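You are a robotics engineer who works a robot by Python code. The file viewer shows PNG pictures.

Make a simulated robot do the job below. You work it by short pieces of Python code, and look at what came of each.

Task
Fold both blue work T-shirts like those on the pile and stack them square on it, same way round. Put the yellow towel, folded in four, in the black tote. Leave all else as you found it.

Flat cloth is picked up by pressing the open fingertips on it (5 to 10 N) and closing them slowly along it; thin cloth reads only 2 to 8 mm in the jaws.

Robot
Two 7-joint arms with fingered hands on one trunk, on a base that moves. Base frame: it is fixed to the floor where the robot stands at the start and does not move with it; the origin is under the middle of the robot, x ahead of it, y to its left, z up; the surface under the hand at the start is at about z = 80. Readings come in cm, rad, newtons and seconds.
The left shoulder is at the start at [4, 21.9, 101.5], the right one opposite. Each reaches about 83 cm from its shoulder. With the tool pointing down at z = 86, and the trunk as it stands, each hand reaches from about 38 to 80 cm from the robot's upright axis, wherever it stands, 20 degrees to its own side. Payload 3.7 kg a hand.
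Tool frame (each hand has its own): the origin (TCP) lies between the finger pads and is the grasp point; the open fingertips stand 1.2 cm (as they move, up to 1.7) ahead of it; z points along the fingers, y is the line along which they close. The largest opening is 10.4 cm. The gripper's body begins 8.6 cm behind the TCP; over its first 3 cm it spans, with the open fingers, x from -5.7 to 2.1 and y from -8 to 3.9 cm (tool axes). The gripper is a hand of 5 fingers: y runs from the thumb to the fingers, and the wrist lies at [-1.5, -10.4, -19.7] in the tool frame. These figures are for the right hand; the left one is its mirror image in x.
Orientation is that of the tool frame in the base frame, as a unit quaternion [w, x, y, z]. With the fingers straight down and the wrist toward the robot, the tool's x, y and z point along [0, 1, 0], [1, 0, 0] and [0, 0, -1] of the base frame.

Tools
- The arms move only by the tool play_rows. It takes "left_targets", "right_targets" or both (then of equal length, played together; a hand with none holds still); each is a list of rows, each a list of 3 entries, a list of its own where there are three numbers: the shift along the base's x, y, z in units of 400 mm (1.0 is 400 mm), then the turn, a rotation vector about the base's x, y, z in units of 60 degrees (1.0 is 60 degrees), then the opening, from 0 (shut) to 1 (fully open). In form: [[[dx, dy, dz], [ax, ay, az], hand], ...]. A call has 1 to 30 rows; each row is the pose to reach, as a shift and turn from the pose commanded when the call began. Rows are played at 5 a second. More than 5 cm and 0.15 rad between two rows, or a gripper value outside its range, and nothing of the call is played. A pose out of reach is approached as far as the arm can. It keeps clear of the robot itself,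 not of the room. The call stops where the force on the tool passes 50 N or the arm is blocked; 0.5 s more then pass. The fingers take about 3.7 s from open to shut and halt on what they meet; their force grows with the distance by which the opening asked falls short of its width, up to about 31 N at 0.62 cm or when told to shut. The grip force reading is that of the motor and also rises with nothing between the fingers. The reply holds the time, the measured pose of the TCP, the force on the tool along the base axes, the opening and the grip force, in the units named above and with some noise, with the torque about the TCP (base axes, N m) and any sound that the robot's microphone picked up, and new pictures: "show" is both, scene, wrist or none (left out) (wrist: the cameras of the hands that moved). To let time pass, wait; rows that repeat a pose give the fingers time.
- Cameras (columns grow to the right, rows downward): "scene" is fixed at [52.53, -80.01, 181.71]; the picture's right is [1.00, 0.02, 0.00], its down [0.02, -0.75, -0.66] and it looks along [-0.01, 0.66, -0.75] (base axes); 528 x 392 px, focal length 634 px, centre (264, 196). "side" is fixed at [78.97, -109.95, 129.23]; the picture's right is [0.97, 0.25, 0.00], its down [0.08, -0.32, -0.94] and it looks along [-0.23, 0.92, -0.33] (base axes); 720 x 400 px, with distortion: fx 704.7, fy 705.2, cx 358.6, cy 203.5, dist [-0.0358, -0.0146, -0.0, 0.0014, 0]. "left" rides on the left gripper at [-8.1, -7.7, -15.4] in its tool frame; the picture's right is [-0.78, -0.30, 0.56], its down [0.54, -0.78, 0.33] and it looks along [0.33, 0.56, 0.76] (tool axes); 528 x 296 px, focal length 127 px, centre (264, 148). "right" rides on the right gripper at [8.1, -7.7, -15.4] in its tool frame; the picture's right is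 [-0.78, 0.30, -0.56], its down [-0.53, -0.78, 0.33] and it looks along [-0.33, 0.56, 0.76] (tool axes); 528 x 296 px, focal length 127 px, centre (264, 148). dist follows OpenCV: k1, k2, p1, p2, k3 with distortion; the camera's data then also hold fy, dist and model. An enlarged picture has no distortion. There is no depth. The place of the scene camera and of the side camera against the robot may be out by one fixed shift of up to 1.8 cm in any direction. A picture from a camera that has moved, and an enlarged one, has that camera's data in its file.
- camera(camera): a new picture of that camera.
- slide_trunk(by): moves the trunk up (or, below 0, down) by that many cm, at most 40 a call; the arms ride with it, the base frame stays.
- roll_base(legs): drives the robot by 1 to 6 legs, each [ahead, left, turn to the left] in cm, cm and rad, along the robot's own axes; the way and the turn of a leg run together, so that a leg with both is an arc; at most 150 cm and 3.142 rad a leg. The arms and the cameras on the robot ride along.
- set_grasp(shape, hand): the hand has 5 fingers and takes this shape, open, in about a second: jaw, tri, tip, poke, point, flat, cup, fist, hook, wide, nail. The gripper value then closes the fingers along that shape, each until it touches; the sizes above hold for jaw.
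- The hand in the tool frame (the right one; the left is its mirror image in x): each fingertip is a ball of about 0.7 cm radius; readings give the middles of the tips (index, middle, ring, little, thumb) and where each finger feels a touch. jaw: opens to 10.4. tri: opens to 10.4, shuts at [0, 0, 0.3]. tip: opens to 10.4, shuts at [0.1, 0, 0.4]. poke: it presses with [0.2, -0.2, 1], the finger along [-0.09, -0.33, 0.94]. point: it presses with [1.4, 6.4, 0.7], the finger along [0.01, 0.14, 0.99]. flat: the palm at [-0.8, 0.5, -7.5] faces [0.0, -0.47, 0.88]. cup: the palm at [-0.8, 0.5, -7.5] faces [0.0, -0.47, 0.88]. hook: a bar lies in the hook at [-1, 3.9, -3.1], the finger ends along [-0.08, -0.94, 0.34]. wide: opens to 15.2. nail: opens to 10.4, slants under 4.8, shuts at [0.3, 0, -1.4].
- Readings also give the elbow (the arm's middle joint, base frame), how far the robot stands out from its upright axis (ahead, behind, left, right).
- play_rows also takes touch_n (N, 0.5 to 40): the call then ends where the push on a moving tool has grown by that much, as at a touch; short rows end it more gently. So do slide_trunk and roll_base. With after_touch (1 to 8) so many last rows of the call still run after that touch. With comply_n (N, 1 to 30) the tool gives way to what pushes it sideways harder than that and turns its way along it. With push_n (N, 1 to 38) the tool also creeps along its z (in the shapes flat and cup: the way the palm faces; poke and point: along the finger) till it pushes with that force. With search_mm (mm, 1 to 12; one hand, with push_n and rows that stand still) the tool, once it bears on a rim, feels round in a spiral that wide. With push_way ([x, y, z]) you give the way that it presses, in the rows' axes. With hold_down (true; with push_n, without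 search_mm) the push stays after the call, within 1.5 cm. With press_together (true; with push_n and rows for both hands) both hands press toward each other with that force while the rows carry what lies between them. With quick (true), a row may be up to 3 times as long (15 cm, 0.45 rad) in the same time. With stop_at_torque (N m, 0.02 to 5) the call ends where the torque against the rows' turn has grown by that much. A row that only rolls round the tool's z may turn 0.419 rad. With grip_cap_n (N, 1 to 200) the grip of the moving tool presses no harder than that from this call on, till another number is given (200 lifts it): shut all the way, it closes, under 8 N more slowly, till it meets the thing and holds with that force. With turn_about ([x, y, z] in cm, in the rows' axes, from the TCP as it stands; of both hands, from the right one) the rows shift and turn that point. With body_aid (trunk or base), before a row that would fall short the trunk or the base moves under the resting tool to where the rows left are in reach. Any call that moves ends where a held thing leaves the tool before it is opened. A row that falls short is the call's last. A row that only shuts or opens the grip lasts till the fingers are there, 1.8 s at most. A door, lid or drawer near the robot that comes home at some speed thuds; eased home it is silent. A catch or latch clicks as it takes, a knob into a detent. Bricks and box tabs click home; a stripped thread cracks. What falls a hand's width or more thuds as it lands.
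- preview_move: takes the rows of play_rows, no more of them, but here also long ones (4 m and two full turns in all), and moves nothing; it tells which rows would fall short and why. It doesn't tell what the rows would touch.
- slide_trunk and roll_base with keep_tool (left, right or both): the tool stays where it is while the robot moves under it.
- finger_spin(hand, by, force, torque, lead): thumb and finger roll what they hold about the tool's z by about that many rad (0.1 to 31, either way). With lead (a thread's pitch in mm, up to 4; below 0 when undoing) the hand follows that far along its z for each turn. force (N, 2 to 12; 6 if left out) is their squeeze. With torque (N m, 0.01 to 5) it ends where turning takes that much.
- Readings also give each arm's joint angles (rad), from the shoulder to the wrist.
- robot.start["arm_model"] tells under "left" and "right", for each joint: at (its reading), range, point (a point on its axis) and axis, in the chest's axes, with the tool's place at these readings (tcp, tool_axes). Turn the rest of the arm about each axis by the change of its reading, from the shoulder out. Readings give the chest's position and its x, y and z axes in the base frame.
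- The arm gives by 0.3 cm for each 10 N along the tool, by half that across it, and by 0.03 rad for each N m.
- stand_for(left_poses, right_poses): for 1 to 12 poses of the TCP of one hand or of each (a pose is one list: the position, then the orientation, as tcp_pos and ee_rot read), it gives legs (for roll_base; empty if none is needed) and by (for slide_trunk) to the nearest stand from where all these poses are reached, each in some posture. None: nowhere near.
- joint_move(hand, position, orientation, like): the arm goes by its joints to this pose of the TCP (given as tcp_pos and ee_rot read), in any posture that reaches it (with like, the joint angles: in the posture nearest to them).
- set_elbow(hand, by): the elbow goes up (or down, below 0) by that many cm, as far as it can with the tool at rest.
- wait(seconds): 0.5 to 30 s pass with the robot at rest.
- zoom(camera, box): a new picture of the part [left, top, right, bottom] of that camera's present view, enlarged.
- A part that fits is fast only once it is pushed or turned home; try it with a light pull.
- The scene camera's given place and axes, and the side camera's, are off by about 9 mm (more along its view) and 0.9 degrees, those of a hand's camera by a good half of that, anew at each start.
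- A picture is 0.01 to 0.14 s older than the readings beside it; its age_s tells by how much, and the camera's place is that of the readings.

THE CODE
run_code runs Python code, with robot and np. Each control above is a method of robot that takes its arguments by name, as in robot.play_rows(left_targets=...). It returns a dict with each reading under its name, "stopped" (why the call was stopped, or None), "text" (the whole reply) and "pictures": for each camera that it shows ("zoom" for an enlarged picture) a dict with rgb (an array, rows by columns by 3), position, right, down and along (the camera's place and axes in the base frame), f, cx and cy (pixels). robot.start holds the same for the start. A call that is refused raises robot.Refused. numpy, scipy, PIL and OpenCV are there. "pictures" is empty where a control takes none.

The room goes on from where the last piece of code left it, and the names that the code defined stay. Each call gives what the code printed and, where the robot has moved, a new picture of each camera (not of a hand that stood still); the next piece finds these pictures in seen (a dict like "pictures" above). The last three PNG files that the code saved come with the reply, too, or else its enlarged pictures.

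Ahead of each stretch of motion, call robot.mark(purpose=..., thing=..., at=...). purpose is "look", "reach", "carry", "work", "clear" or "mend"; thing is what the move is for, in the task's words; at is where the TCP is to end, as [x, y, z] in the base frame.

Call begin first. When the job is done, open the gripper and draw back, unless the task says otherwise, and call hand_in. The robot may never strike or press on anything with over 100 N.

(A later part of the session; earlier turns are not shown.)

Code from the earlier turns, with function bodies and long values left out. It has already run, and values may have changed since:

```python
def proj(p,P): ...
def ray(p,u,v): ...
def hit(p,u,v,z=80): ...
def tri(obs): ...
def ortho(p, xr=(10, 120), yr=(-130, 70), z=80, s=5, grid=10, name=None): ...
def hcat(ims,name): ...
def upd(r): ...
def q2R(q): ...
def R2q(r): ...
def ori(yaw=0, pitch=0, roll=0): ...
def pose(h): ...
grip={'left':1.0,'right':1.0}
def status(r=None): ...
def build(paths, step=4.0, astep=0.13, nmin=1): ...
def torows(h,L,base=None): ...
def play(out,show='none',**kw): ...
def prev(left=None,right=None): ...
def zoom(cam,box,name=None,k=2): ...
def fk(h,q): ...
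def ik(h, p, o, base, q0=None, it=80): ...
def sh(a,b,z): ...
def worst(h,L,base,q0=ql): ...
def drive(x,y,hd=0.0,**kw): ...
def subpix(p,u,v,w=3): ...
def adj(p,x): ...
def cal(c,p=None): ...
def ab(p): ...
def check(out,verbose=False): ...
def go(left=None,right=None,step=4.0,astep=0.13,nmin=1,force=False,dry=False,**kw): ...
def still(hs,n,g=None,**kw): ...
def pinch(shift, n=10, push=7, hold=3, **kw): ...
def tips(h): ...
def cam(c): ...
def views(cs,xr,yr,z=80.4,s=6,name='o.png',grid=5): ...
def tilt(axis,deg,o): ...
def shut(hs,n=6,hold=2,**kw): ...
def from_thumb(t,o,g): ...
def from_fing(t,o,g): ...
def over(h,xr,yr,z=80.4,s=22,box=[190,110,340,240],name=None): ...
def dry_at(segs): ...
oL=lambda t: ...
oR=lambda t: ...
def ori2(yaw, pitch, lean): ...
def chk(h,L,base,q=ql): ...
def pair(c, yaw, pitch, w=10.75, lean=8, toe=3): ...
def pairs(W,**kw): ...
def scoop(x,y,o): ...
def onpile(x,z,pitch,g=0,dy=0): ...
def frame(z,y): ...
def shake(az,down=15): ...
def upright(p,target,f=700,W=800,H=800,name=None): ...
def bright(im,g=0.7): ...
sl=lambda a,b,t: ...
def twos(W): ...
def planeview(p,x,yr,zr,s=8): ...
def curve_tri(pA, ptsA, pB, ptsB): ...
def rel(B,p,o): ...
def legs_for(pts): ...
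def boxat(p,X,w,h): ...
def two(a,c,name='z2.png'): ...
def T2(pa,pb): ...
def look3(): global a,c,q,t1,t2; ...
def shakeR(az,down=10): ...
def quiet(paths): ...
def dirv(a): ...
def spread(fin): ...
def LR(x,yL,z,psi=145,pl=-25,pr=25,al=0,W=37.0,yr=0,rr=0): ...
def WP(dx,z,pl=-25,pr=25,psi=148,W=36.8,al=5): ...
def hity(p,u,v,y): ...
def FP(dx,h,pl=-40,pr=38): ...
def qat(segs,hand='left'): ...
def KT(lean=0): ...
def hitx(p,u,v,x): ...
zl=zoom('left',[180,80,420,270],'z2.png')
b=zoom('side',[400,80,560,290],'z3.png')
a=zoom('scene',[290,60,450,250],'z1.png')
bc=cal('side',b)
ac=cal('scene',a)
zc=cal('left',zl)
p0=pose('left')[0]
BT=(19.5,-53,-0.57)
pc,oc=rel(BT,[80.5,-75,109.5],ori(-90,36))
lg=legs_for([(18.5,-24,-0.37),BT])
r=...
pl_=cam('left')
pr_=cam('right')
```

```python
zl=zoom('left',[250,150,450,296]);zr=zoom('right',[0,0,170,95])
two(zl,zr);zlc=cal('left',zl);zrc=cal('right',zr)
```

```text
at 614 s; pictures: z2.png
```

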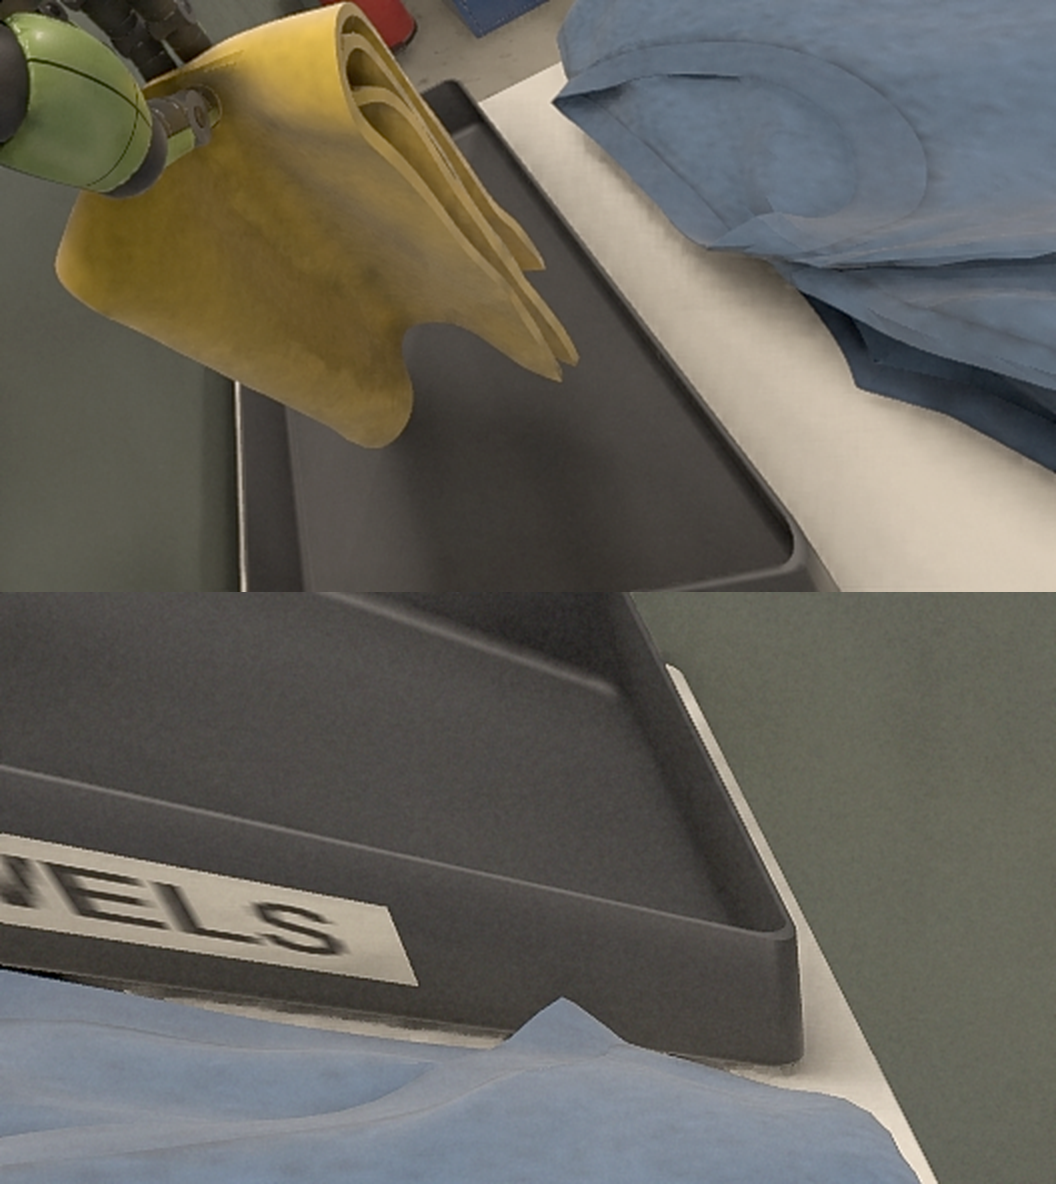

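```python
print('rim corner near/-y',tri([(zlc,454/2,82/2),(zrc,790/2,(935-592)/2)]))
for z in (85.5,86):
    print(z,'L rim -y',hit(zlc,454/2,82/2,z).round(1),'L rim +y',hit(zlc,800/2,562/2,z).round(1),'+y side',hit(zlc,680/2,590/2,z).round(1),'far rim',hit(zlc,242/2,390/2,z).round(1),hit(zlc,247/2,588/2,z).round(1))
    print(z,'R rim',hit(zrc,790/2,(935-592)/2,z).round(1),hit(zrc,2/2,(768-592)/2,z).round(1),hit(zrc,632/2,2/2,z).round(1))
print('floor L',hit(zlc,478/2,124/2,80.4).round(1),hit(zlc,288/2,410/2,80.4).round(1),hit(zlc,303/2,588/2,80.4).round(1))
print('floor R',hit(zrc,618/2,(694-592)/2,80.4).round(1),hit(zrc,330/2,4/2,80.4).round(1),'outer foot',hit(zrc,798/2,(1062-592)/2,80).round(1))
p0=pose('left')[0]
for z in (88.5,89.2,90): print(z,np.round(hit(zlc,560/2,380/2,z)-p0,1),np.round(hit(zlc,380/2,448/2,z)-p0,1),np.round(hit(zlc,430/2,323/2,z)-p0,1))
```

```text
rim corner near/-y (array([ 73.54865201, -97.58147214,  85.98471651]), [0.13144973146013936, 0.13144973146012917])
85.5 L rim -y [ 73.5 -98.   85.5] L rim +y [ 72.5 -69.5  85.5] +y side [ 76.4 -69.2  85.5] far rim [ 95.5 -80.1  85.5] [ 95.3 -70.9  85.5]
85.5 R rim [ 74.4 -97.8  85.5] [ 73.4 -84.3  85.5] [ 93.9 -97.4  85.5]
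86 L rim -y [ 73.5 -97.4  86. ] L rim +y [ 72.5 -69.3  86. ] +y side [ 76.4 -69.   86. ] far rim [ 95.2 -79.8  86. ] [ 95.  -70.8  86. ]
86 R rim [ 73.7 -97.7  86. ] [ 72.7 -84.4  86. ] [ 92.8 -97.3  86. ]
floor L [ 73.8 -97.9  80.4] [ 95.1 -81.   80.4] [ 95.1 -72.3  80.4]
floor R [ 95.7 -96.7  80.4] [ 95.2 -89.7  80.4] outer foot [ 74.2 -97.8  80. ]
88.5 [ -4.1   0.5 -21. ] [  4.8   1.3 -21. ] [  0.5  -3.4 -21. ]
89.2 [ -4.2   0.9 -20.3] [  4.5   1.7 -20.3] [  0.3  -2.9 -20.3]
90 [ -4.3   1.3 -19.5] [  4.1   2.  -19.5] [  0.1  -2.4 -19.5]
at 614 s; pictures: none, as the robot has not moved
```

```python
yw=-88
L=[([82.8,-87,106],ori(yw,28),0),([83.3,-89.5,102.6],ori(yw,24),0),([83.4,-93,101.2],ori(yw,20),0),([83.3,-90,100.0],ori(yw,22),0),([83.2,-85.5,98],ori(yw,28),0),([83.1,-81,94.2],ori(yw,34),0),([83,-77.5,89.5],ori(yw,34),0)]
print(quiet({'left':L+[([83,-76.5,84],ori(yw,18)),([83,-73,90],ori(yw,15))]})[0])
robot.mark(purpose='carry',thing='folded yellow towel into the black tote',at=L[-1][0])
r=go(left=L[:5],step=2.2);status(r)
pl_=cam('left');pr_=cam('right')
zl=zoom('left',[210,120,490,296]);zr=zoom('right',[0,0,170,95]);two(zl,zr)
```

```text
False
left hand would fall short: row 9, 10, 11, 12 (row 9: joint 4 at its end (1 is at the shoulder); short by 1.3 cm and 0.017 rad; another posture of the arm reaches the last pose; with body_aid the robot looks for a place from which the rows are in reach)
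Traceback (most recent call last):
  File "code222", line 5, in <module>
    r=go(left=L[:5],step=2.2);status(r)
  File "code14", line 13, in go
    if not check(out) and not force: raise RuntimeError('would fall short; not moved')
                                     ^^^^^^^^^^^^^^^^^^^^^^^^^^^^^^^^^^^^^^^^^^^^^^^^^
RuntimeError: would fall short; not moved
at 614 s; pictures: scene, side
```

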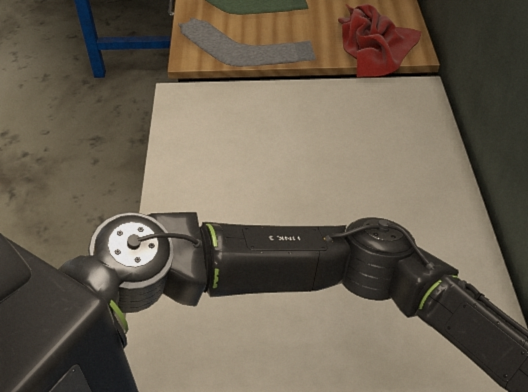

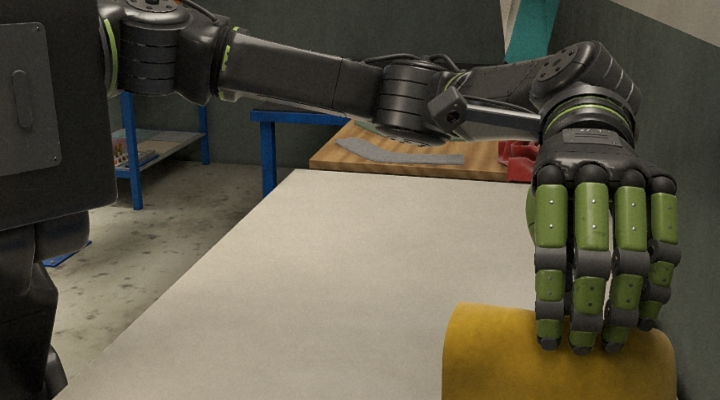

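```python
for yfar,pf in ((-92.5,30),(-92,30),(-92,33),(-91,30)):
    L=[([82.6,-86.5,106],ori(yw,32),0),([83,-89,102.6],ori(yw,31),0),([83.1,yfar,101.2],ori(yw,pf),0),([83.1,yfar+3,100.0],ori(yw,pf),0),([83.1,-85,98],ori(yw,32),0),([83.1,-81,94.2],ori(yw,34),0),([83,-77.5,89.5],ori(yw,34),0)]
    out=build({'left':L[:5]},2.2,0.13,1)
    ok=check(out);ok2=quiet({'left':L+[([83,-76.5,84],ori(yw,18)),([83,-73,90],ori(yw,15))]})[0]
    print(yfar,pf,ok,ok2)
    if ok and ok2: break
```

```text
left hand would fall short: row 10 (row 10: joint 4 at its end (1 is at the shoulder); short by 1.0 cm and 0.0 rad; another posture of the arm reaches the last pose; with body_aid the robot looks for a place from which the rows are in reach)
-92.5 30 False False
left hand would fall short: row 10 (row 10: joint 4 at its end (1 is at the shoulder); short by 0.6 cm and 0.0 rad; another posture of the arm reaches the last pose; with body_aid the robot looks for a place from which the rows are in reach)
-92 30 False False
-92 33 True True
at 614 s; pictures: scene, side
```

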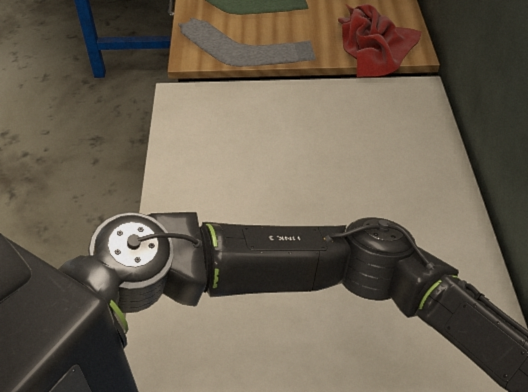

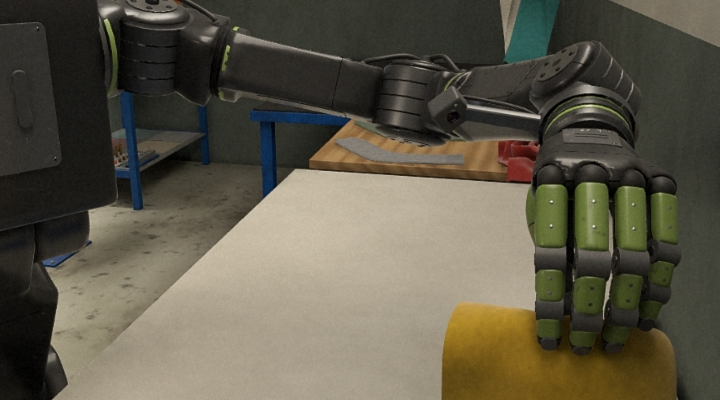

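```python
robot.mark(purpose='carry',thing='folded yellow towel into the black tote',at=L[4][0])
r=go(left=L[:5],step=2.2);status(r)
pl_=cam('left');pr_=cam('right')
zl=zoom('left',[210,120,490,296]);zr=zoom('right',[0,0,170,95]);two(zl,zr)
```

```text
left [ 83.1 -85.   98. ] yaw/roll/pitch [-88.   0.  32.] F [0.6, -0.7, -0.1] gap 1.08 gf 12.0 elb [64.4, -43.3, 111.31]
right [  35.  -103.8   99.9] yaw/roll/pitch [-52.   0.  12.] F [0.6, -0.5, 0.2] gap 3.18 gf 0.1 elb [-3.28, -102.21, 118.78]
base [19.17, -52.84, -0.569] trunk [-43.4, 3.7] t 618.4
at 619 s; pictures: scene, left, side, z2.png
```

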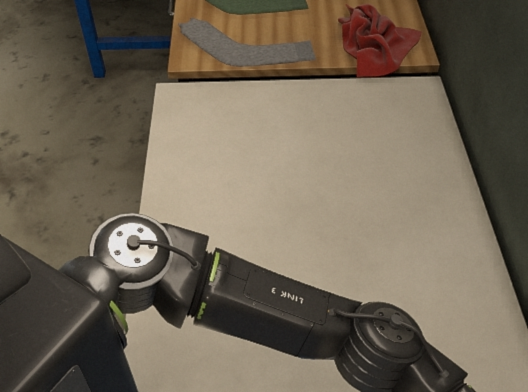

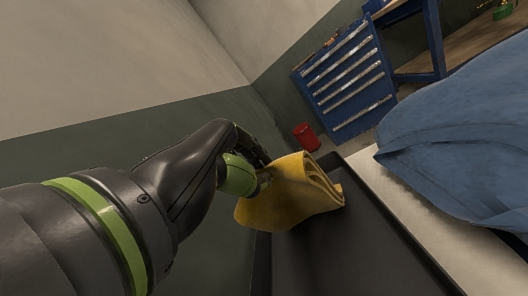

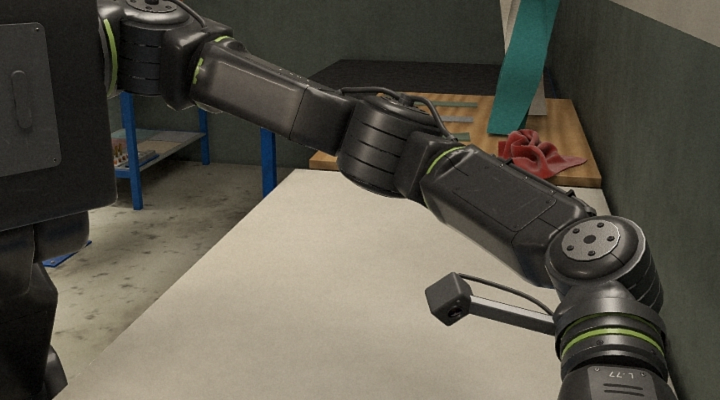

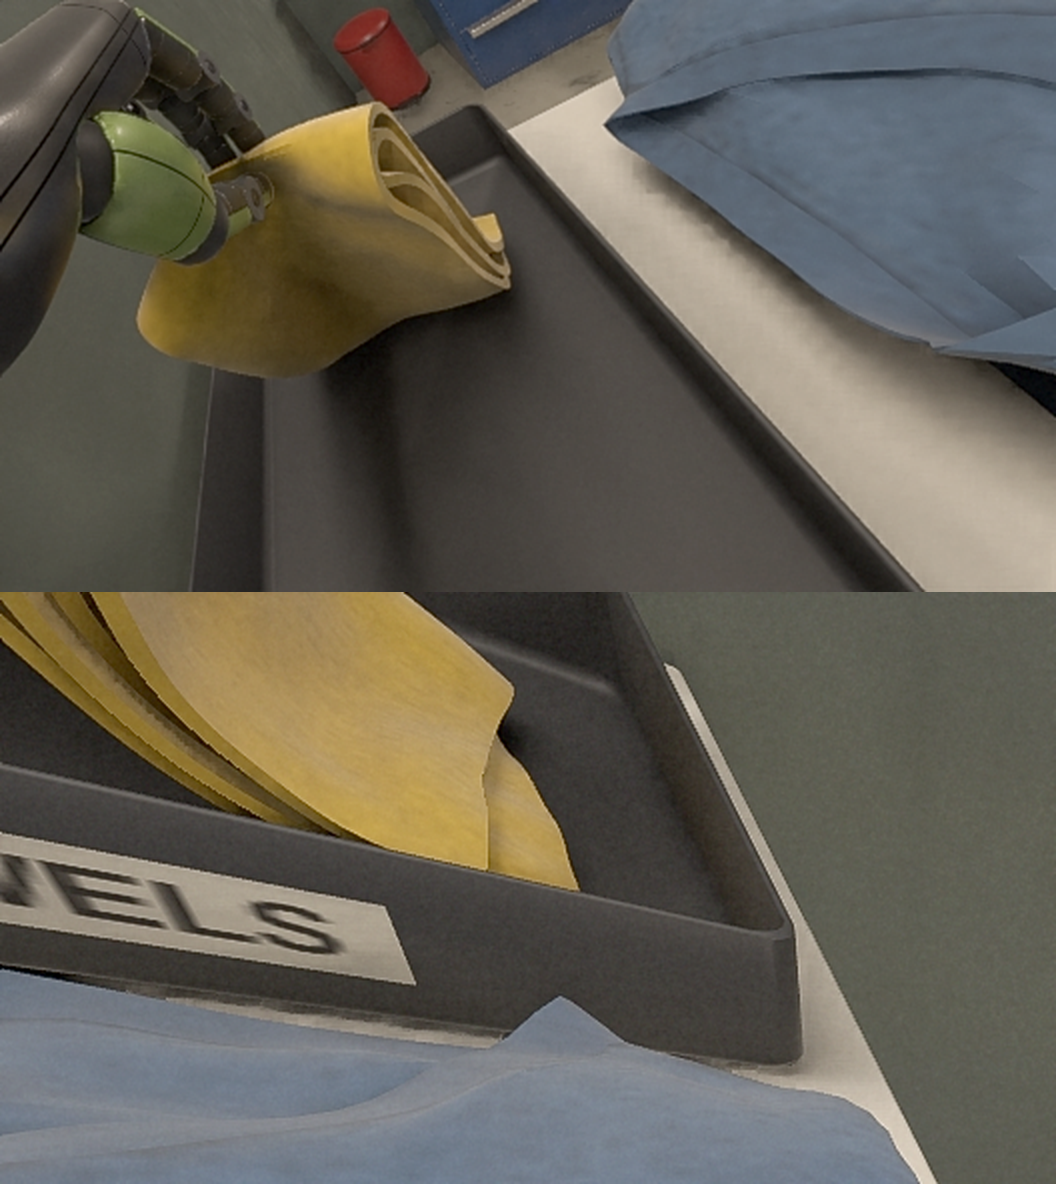

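```python
zrc=cal('right',zr);print(hit(zrc,578/2,(888-592)/2,82).round(1),hit(zrc,488/2,(868-592)/2,82.6).round(1),hit(zrc,513/2,(690-592)/2,83).round(1))
L2=[([83.1,-81,94.2],ori(yw,34),0),([83,-77.5,89.5],ori(yw,32),0),([83,-76.2,86.3],ori(yw,26),0),([83,-76.2,84.2],ori(yw,20),0)]
robot.mark(purpose='carry',thing='folded yellow towel into the black tote',at=L2[-1][0])
r=go(left=L2,step=2.2);status(r)
zl=zoom('left',[200,100,440,250]);zr=zoom('right',[0,0,170,95]);two(zl,zr)
```

```text
[ 79.2 -93.2  82. ] [ 78.2 -91.3  82.6] [ 88.5 -93.3  83. ]
left [ 83.  -76.2  84.3] yaw/roll/pitch [-88.  -0.  20.] F [0.2, 0.2, 1.0] gap 0.98 gf 11.8 elb [63.5, -39.9, 107.29]
right [  35.  -103.8   99.9] yaw/roll/pitch [-52.   0.  12.] F [0.3, -0.3, 0.3] gap 3.18 gf 0.1 elb [-3.18, -102.31, 118.79]
base [19.17, -52.84, -0.569] trunk [-43.4, 3.7] t 621.6
at 622 s; pictures: scene, left, side, z2.png
```

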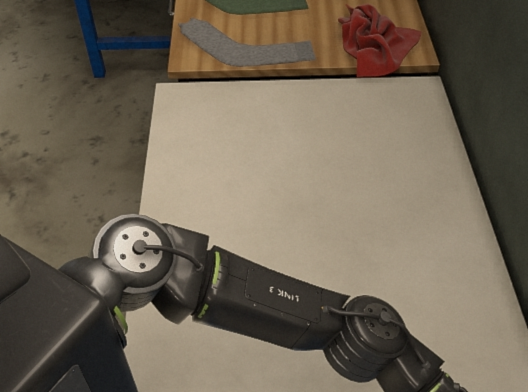

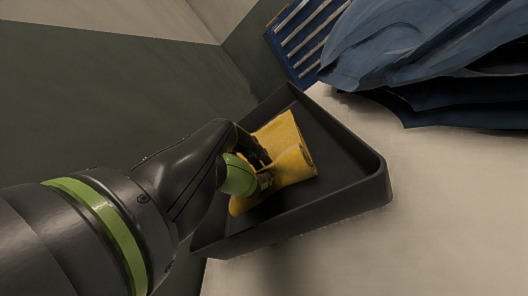

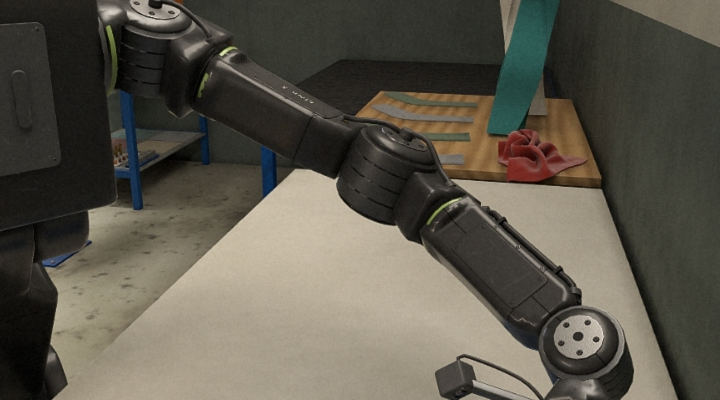

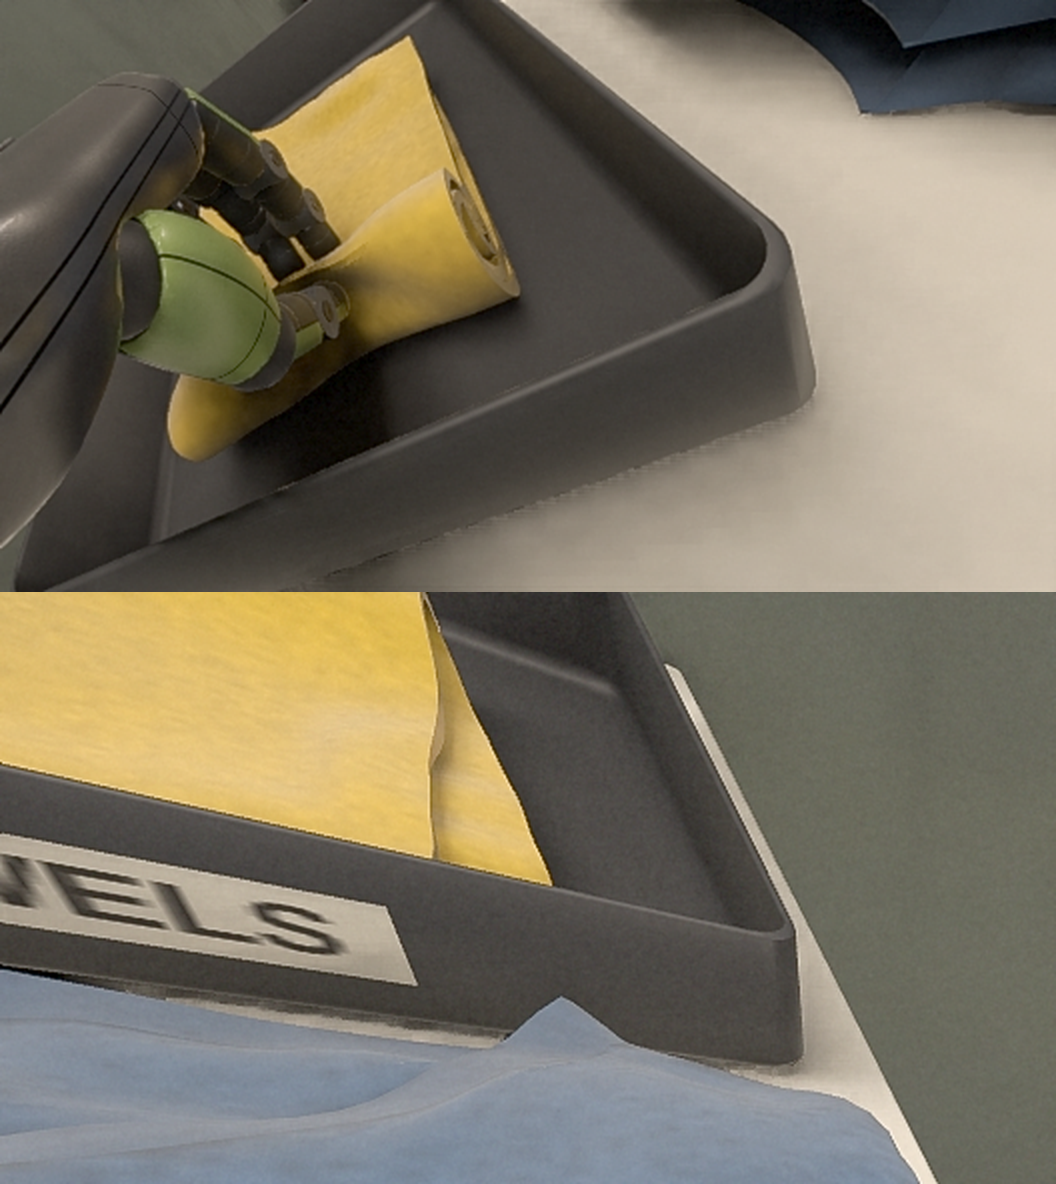

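```python
grip['left']=0.05
L3=[([83,-75.6,83.8],ori(yw,15),0.2),([83,-75.2,84.0],ori(yw,11),0.3),([83,-73.8,87.0],ori(yw,8),0.34),([83,-72.5,92],ori(yw,2),0.4)]
print(quiet({'left':L3})[0])
robot.mark(purpose='clear',thing='folded yellow towel in the black tote',at=L3[-1][0])
r=go(left=L3,step=1.5,nmin=3,grip_cap_n=12);status(r)
zl=zoom('left',[190,60,450,240]);zr=zoom('right',[0,0,170,95]);two(zl,zr)
```

```text
True
left [ 82.9 -72.6  91.9] yaw/roll/pitch [-88.  -0.   2.] F [0.5, 0.3, -0.2] gap 4.06 gf 0.1 elb [66.0, -38.4, 116.1]
right [  35.  -103.8   99.9] yaw/roll/pitch [-52.   0.  12.] F [0.2, -0.3, 0.2] gap 3.18 gf 0.1 elb [-3.2, -102.3, 118.9]
base [19.17, -52.84, -0.569] trunk [-43.4, 3.7] t 624.7
at 625 s; pictures: scene, left, side, z2.png
```

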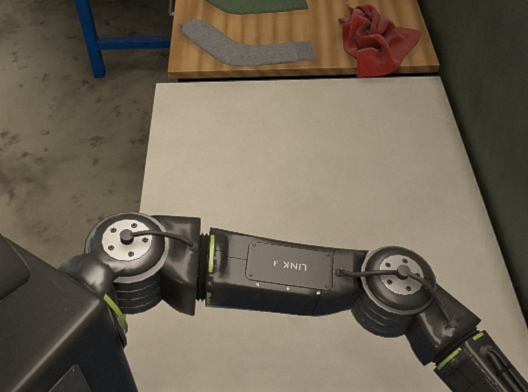

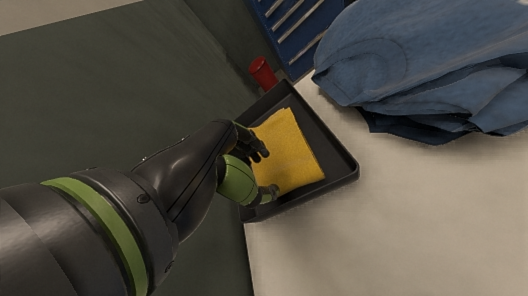

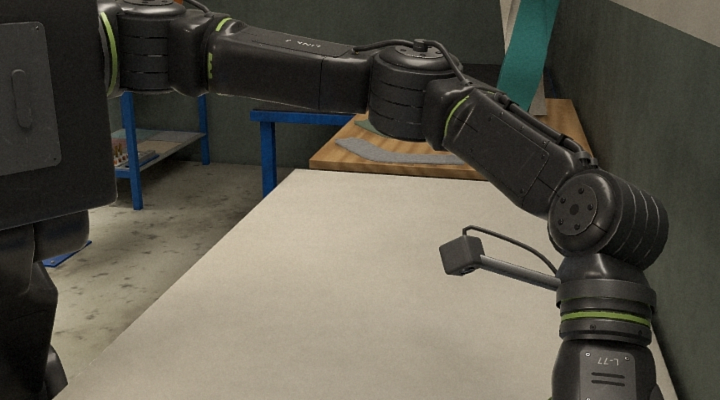

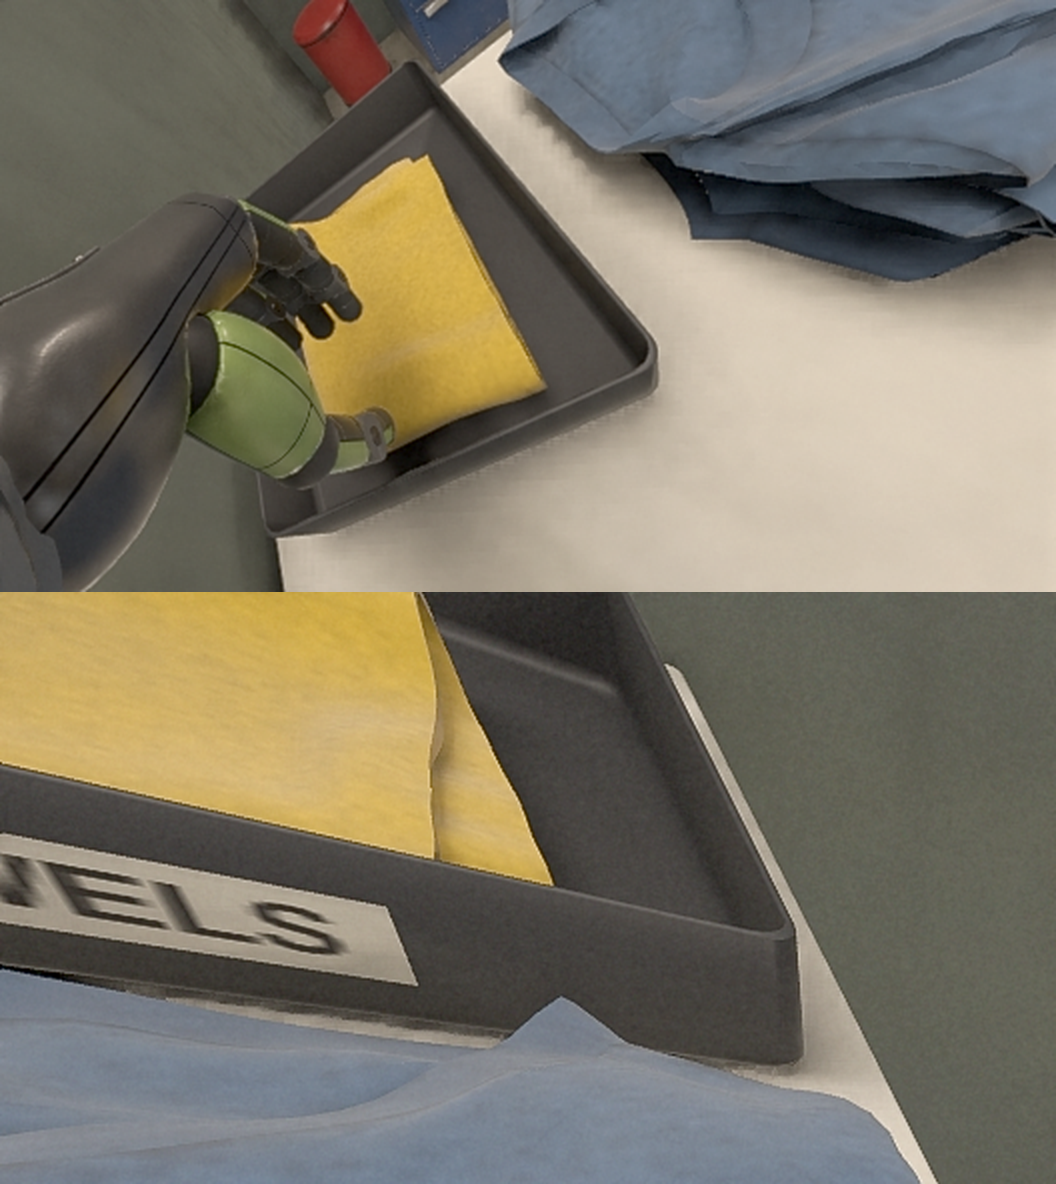

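```python
L4=[([70,-62,106],ori(-80,-5),0.6)]
robot.mark(purpose='clear',thing='hands away from the tote and the pile',at=L4[-1][0])
r=go(left=L4,step=3.5);status(r)
pl_=cam('left');pr_=cam('right');two(pl_,pr_)
zl=zoom('left',boxat(pl_,[84,-83,82],150,90),'z1.png')
zp=zoom('left',boxat(pl_,[50,-82,88],260,150),'z3.png')
```

```text
left [ 70.  -62.  105.9] yaw/roll/pitch [-80.  -0.  -5.] F [0.8, 0.3, -0.5] gap 6.16 gf 0.1 elb [63.2, -24.41, 125.01]
right [  35.  -103.8   99.8] yaw/roll/pitch [-52.   0.  12.] F [0.4, -0.4, 0.2] gap 3.18 gf 0.0 elb [-3.09, -102.3, 118.8]
base [19.17, -52.84, -0.569] trunk [-43.4, 3.7] t 626.7
at 627 s; pictures: scene, left, side, z2.png, z1.png, z3.png
```

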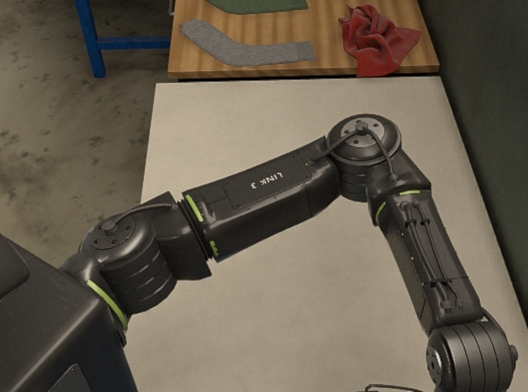

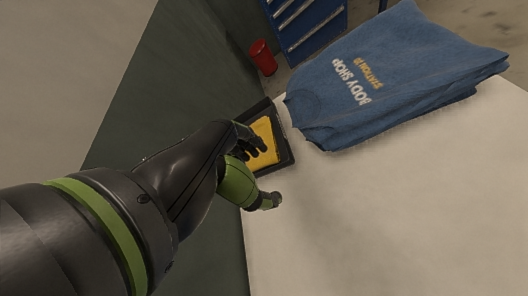

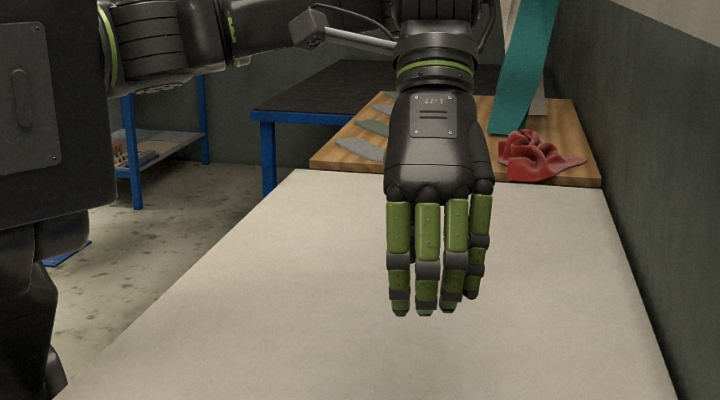

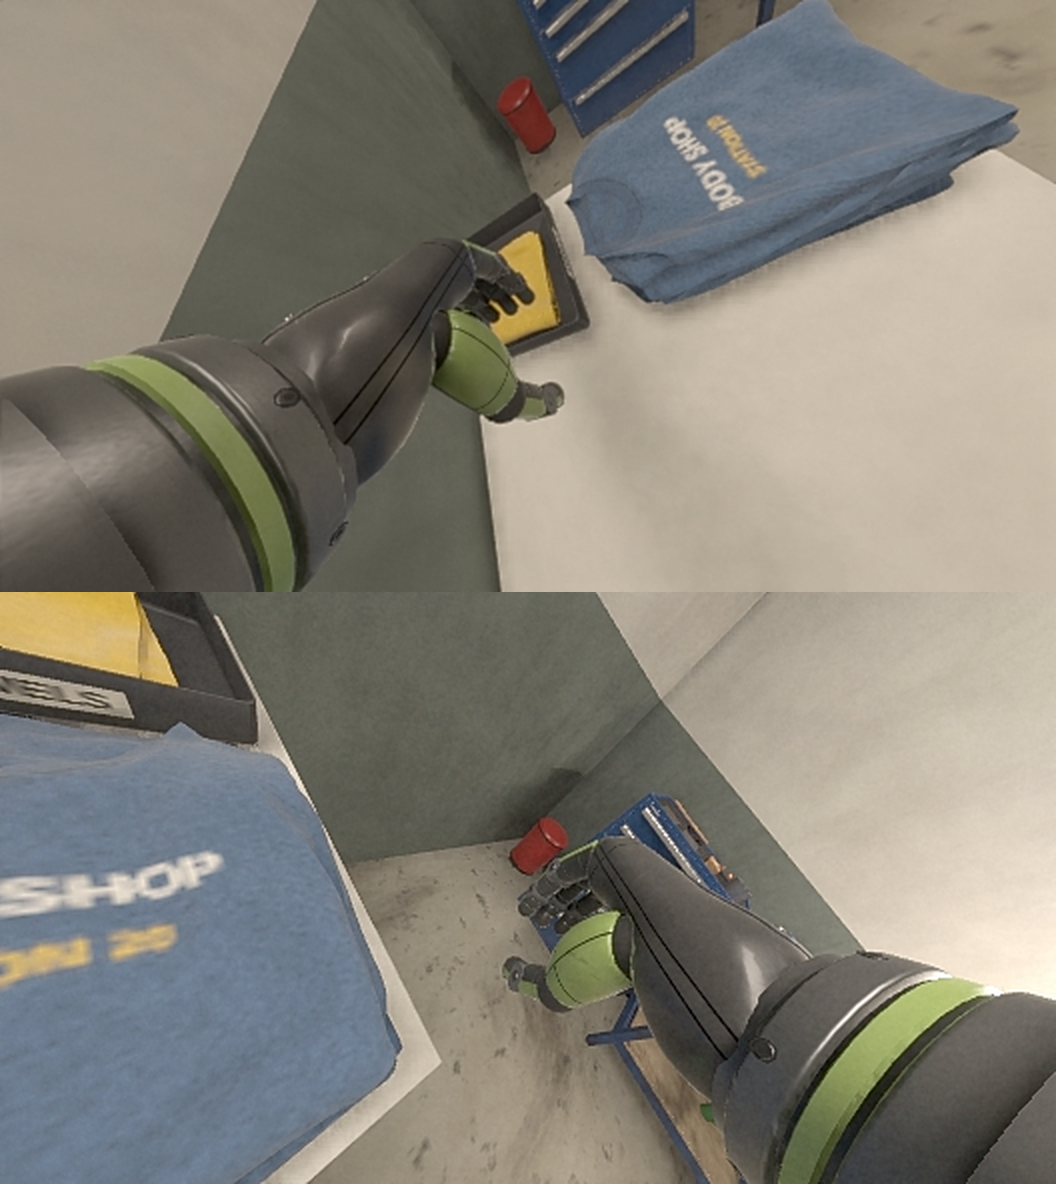

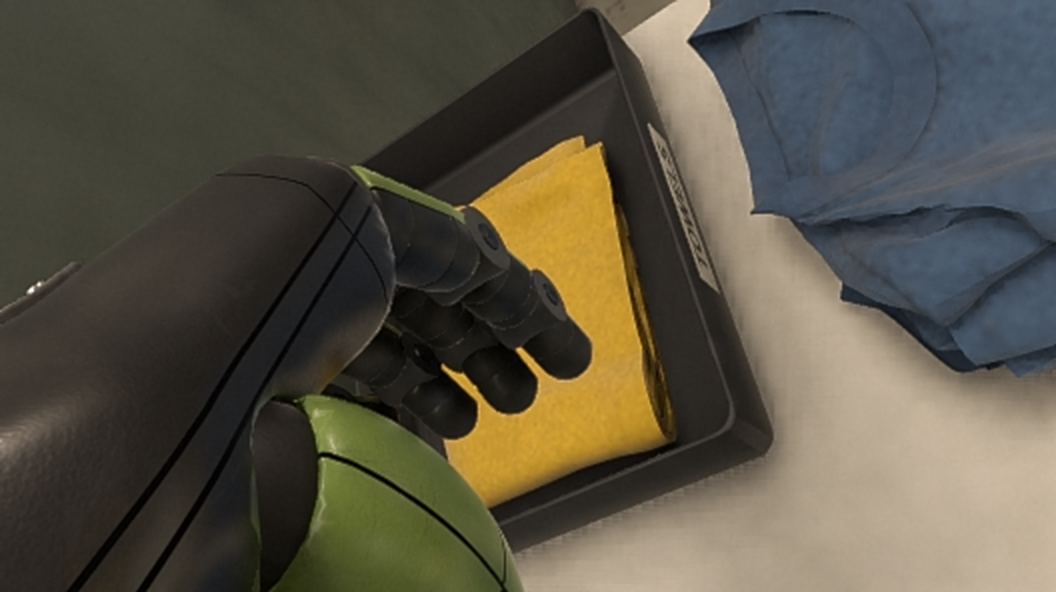

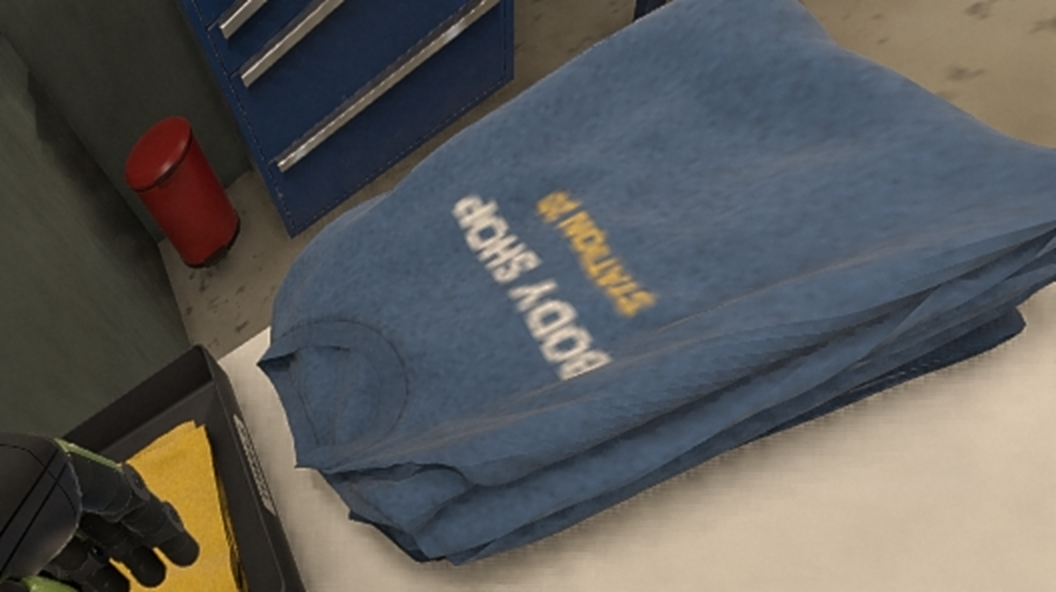

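```python
zt=zoom('left',[255,105,295,175],'z1.png');ztc=cal('left',zt);zlc=cal('left',zl)
for nm,u,v,z in(('top outer',602,143,83),('top inner',583,136,82.3),('bottom?',620,205,81.2),('loop near',675,438,82),('loop mid',490,503,82)):
    print(nm,hit(zlc,u/2,v/2,z).round(1))
print('tote rim',hit(zlc,592/2,10/2,86).round(1),hit(zlc,733/2,428/2,86).round(1))
```

```text
top outer [ 76.3 -90.3  83. ]
top inner [ 77.7 -92.2  82.3]
bottom? [ 76.9 -86.8  81.2]
loop near [ 76.9 -71.1  82. ]
loop mid [ 89.4 -71.4  82. ]
tote rim [ 73.5 -97.3  86. ] [ 72.5 -69.2  86. ]
at 627 s; pictures: z1.png
```

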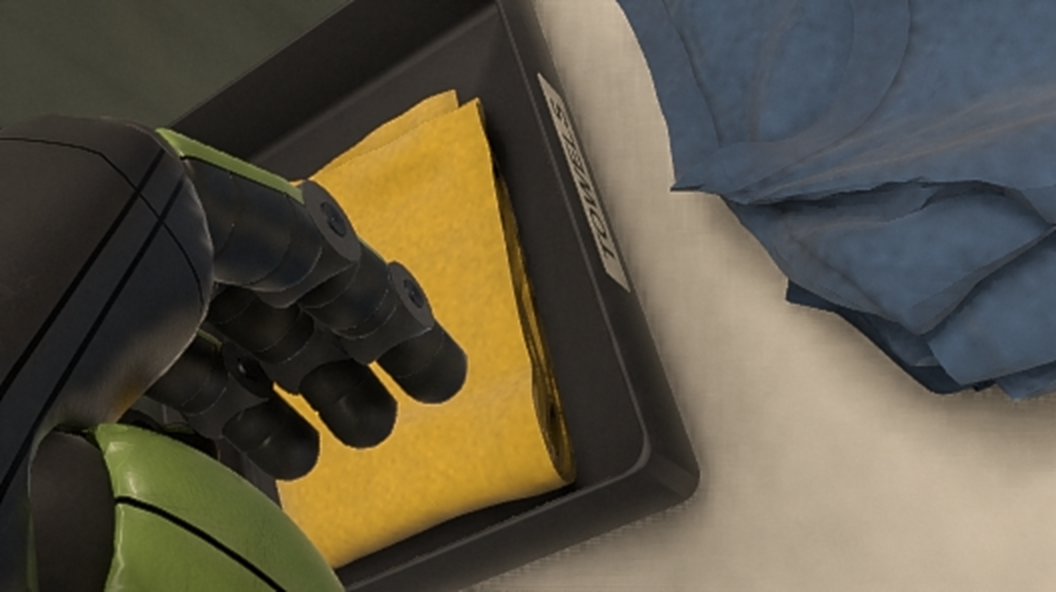

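```python
def moved(p,P1,O1):
    P0,O0=pose('left');Q=O1*O0.inv();q=dict(p)
    q['position']=np.array(P1)+Q.apply(p['position']-P0)
    for k in('right','down','along'): q[k]=Q.apply(p[k])
    return q
pold=moved(pl_,[82.9,-72.6,91.9],ori(-88,2))
s=180/592
def oz(u,v): return 320+(u-528)*s,150+(v-296)*s
print(oz(429,156))
print('outer corner',tri([(pold,*oz(429,156)),(ztc,478/2,98/2)]))
print('inner corner',tri([(pold,*oz(408,157)),(ztc,456/2,90/2)]))
print('loop near',tri([(pold,*oz(546,388)),(ztc,573/2,482/2)]))
zr=cal('right',zoom('right',[30,0,120,55],'z3.png'))
```

```text
(289.89864864864865, 107.43243243243244)
outer corner (array([ 76.03425827, -89.79298815,  83.70460459]), [0.04564247564067193, 0.045642475640661026])
inner corner (array([ 77.44306804, -91.75261716,  82.9341897 ]), [0.10416682759245659, 0.10416682759245927])
loop near (array([ 77.04604835, -71.1798736 ,  81.7678294 ]), [0.1105668102976253, 0.11056681029763923])
at 627 s; pictures: z3.png
```

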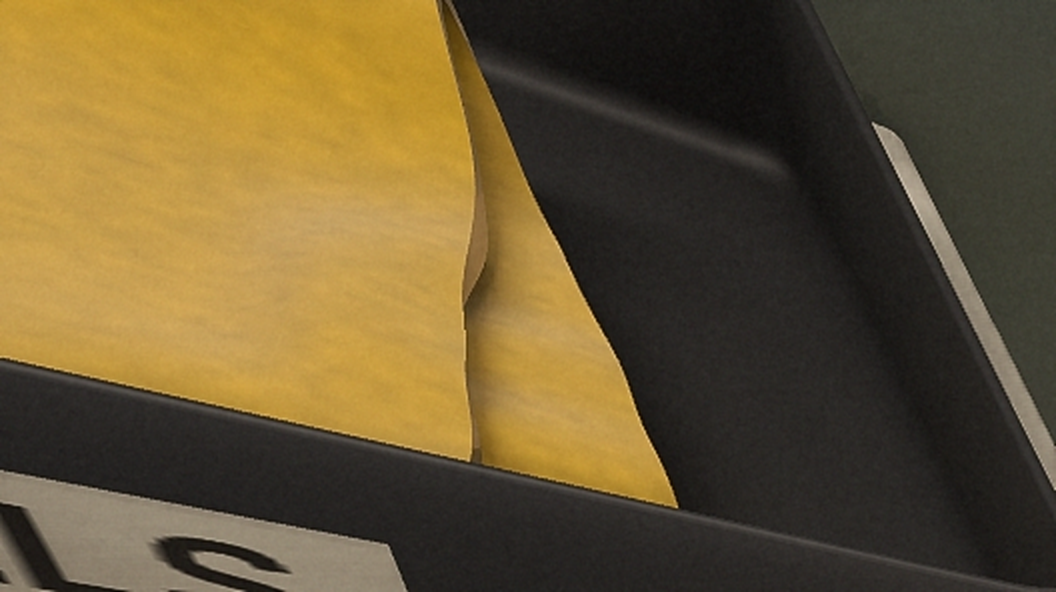

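```python
robot.mark(purpose='clear',thing='hands away from the table',at=[55,-62,106])
r=drive(4.2,-52.8,-0.569);status(r)
pl_=cam('left');pr_=cam('right');two(pl_,pr_)
zp=zoom('left',boxat(pl_,[55,-82,86],240,135),'z3.png')
```

```text
left [ 55.  -61.8 106. ] yaw/roll/pitch [-80.  -0.  -5.] F [0.8, 0.5, -0.4] gap 6.16 gf 0.0 elb [48.31, -24.3, 125.0]
right [  20.  -103.7   99.9] yaw/roll/pitch [-52.   0.  12.] F [0.4, -0.7, 0.2] gap 3.18 gf 0.1 elb [-18.09, -102.21, 118.79]
base [4.35, -53.43, -0.568] trunk [-43.5, 3.6] t 628.6
at 629 s; pictures: scene, right, left, side, z2.png, z3.png
```

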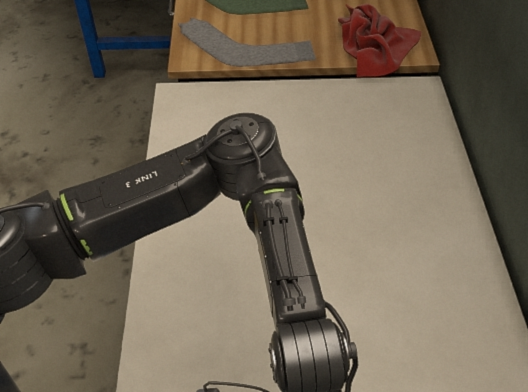

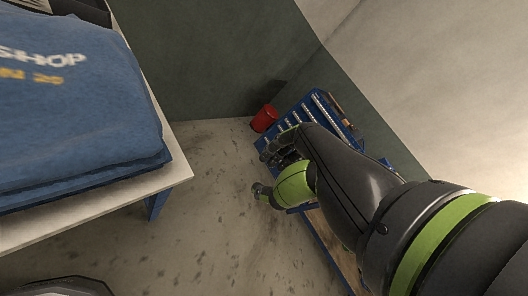

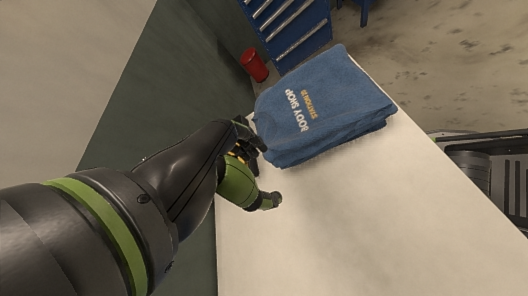

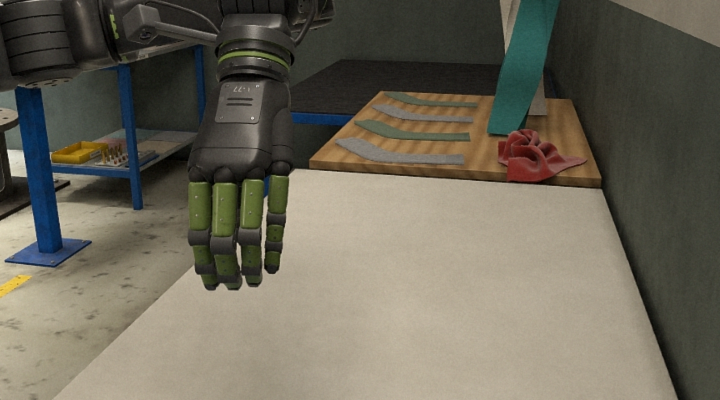

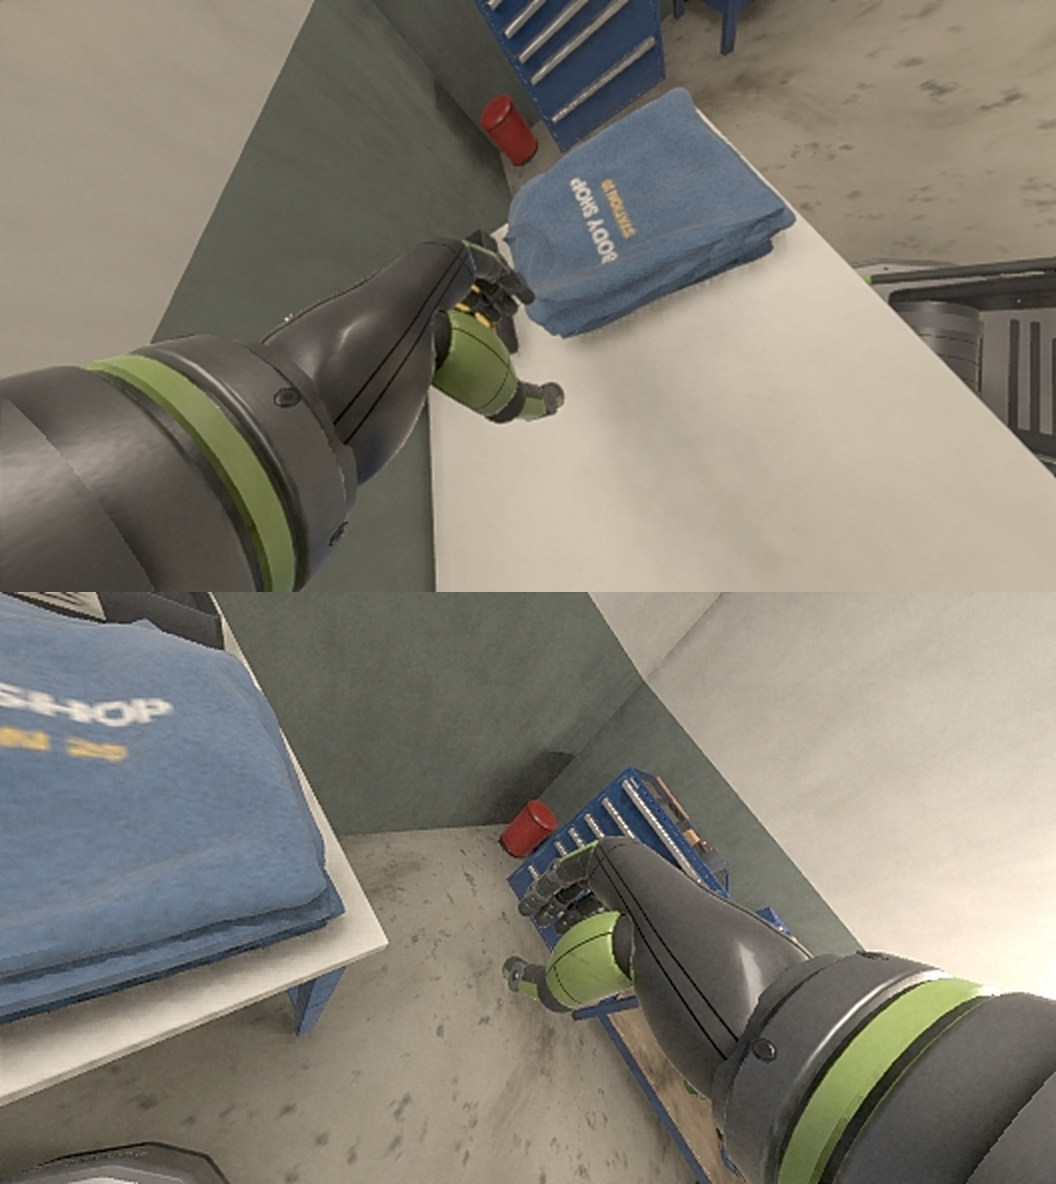

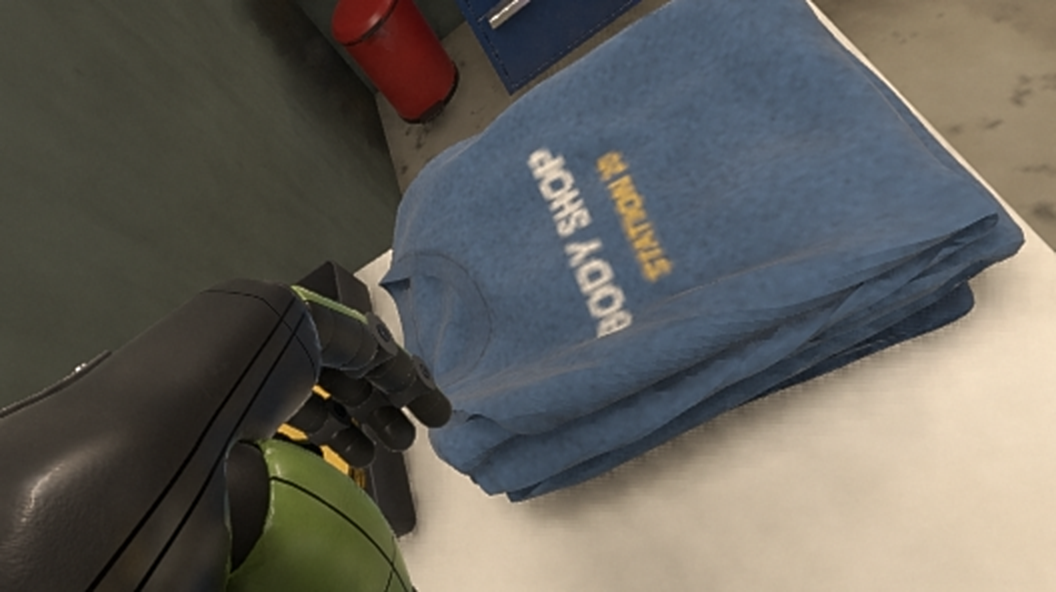

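Request:
hand_in()

```text
Handed in.
```

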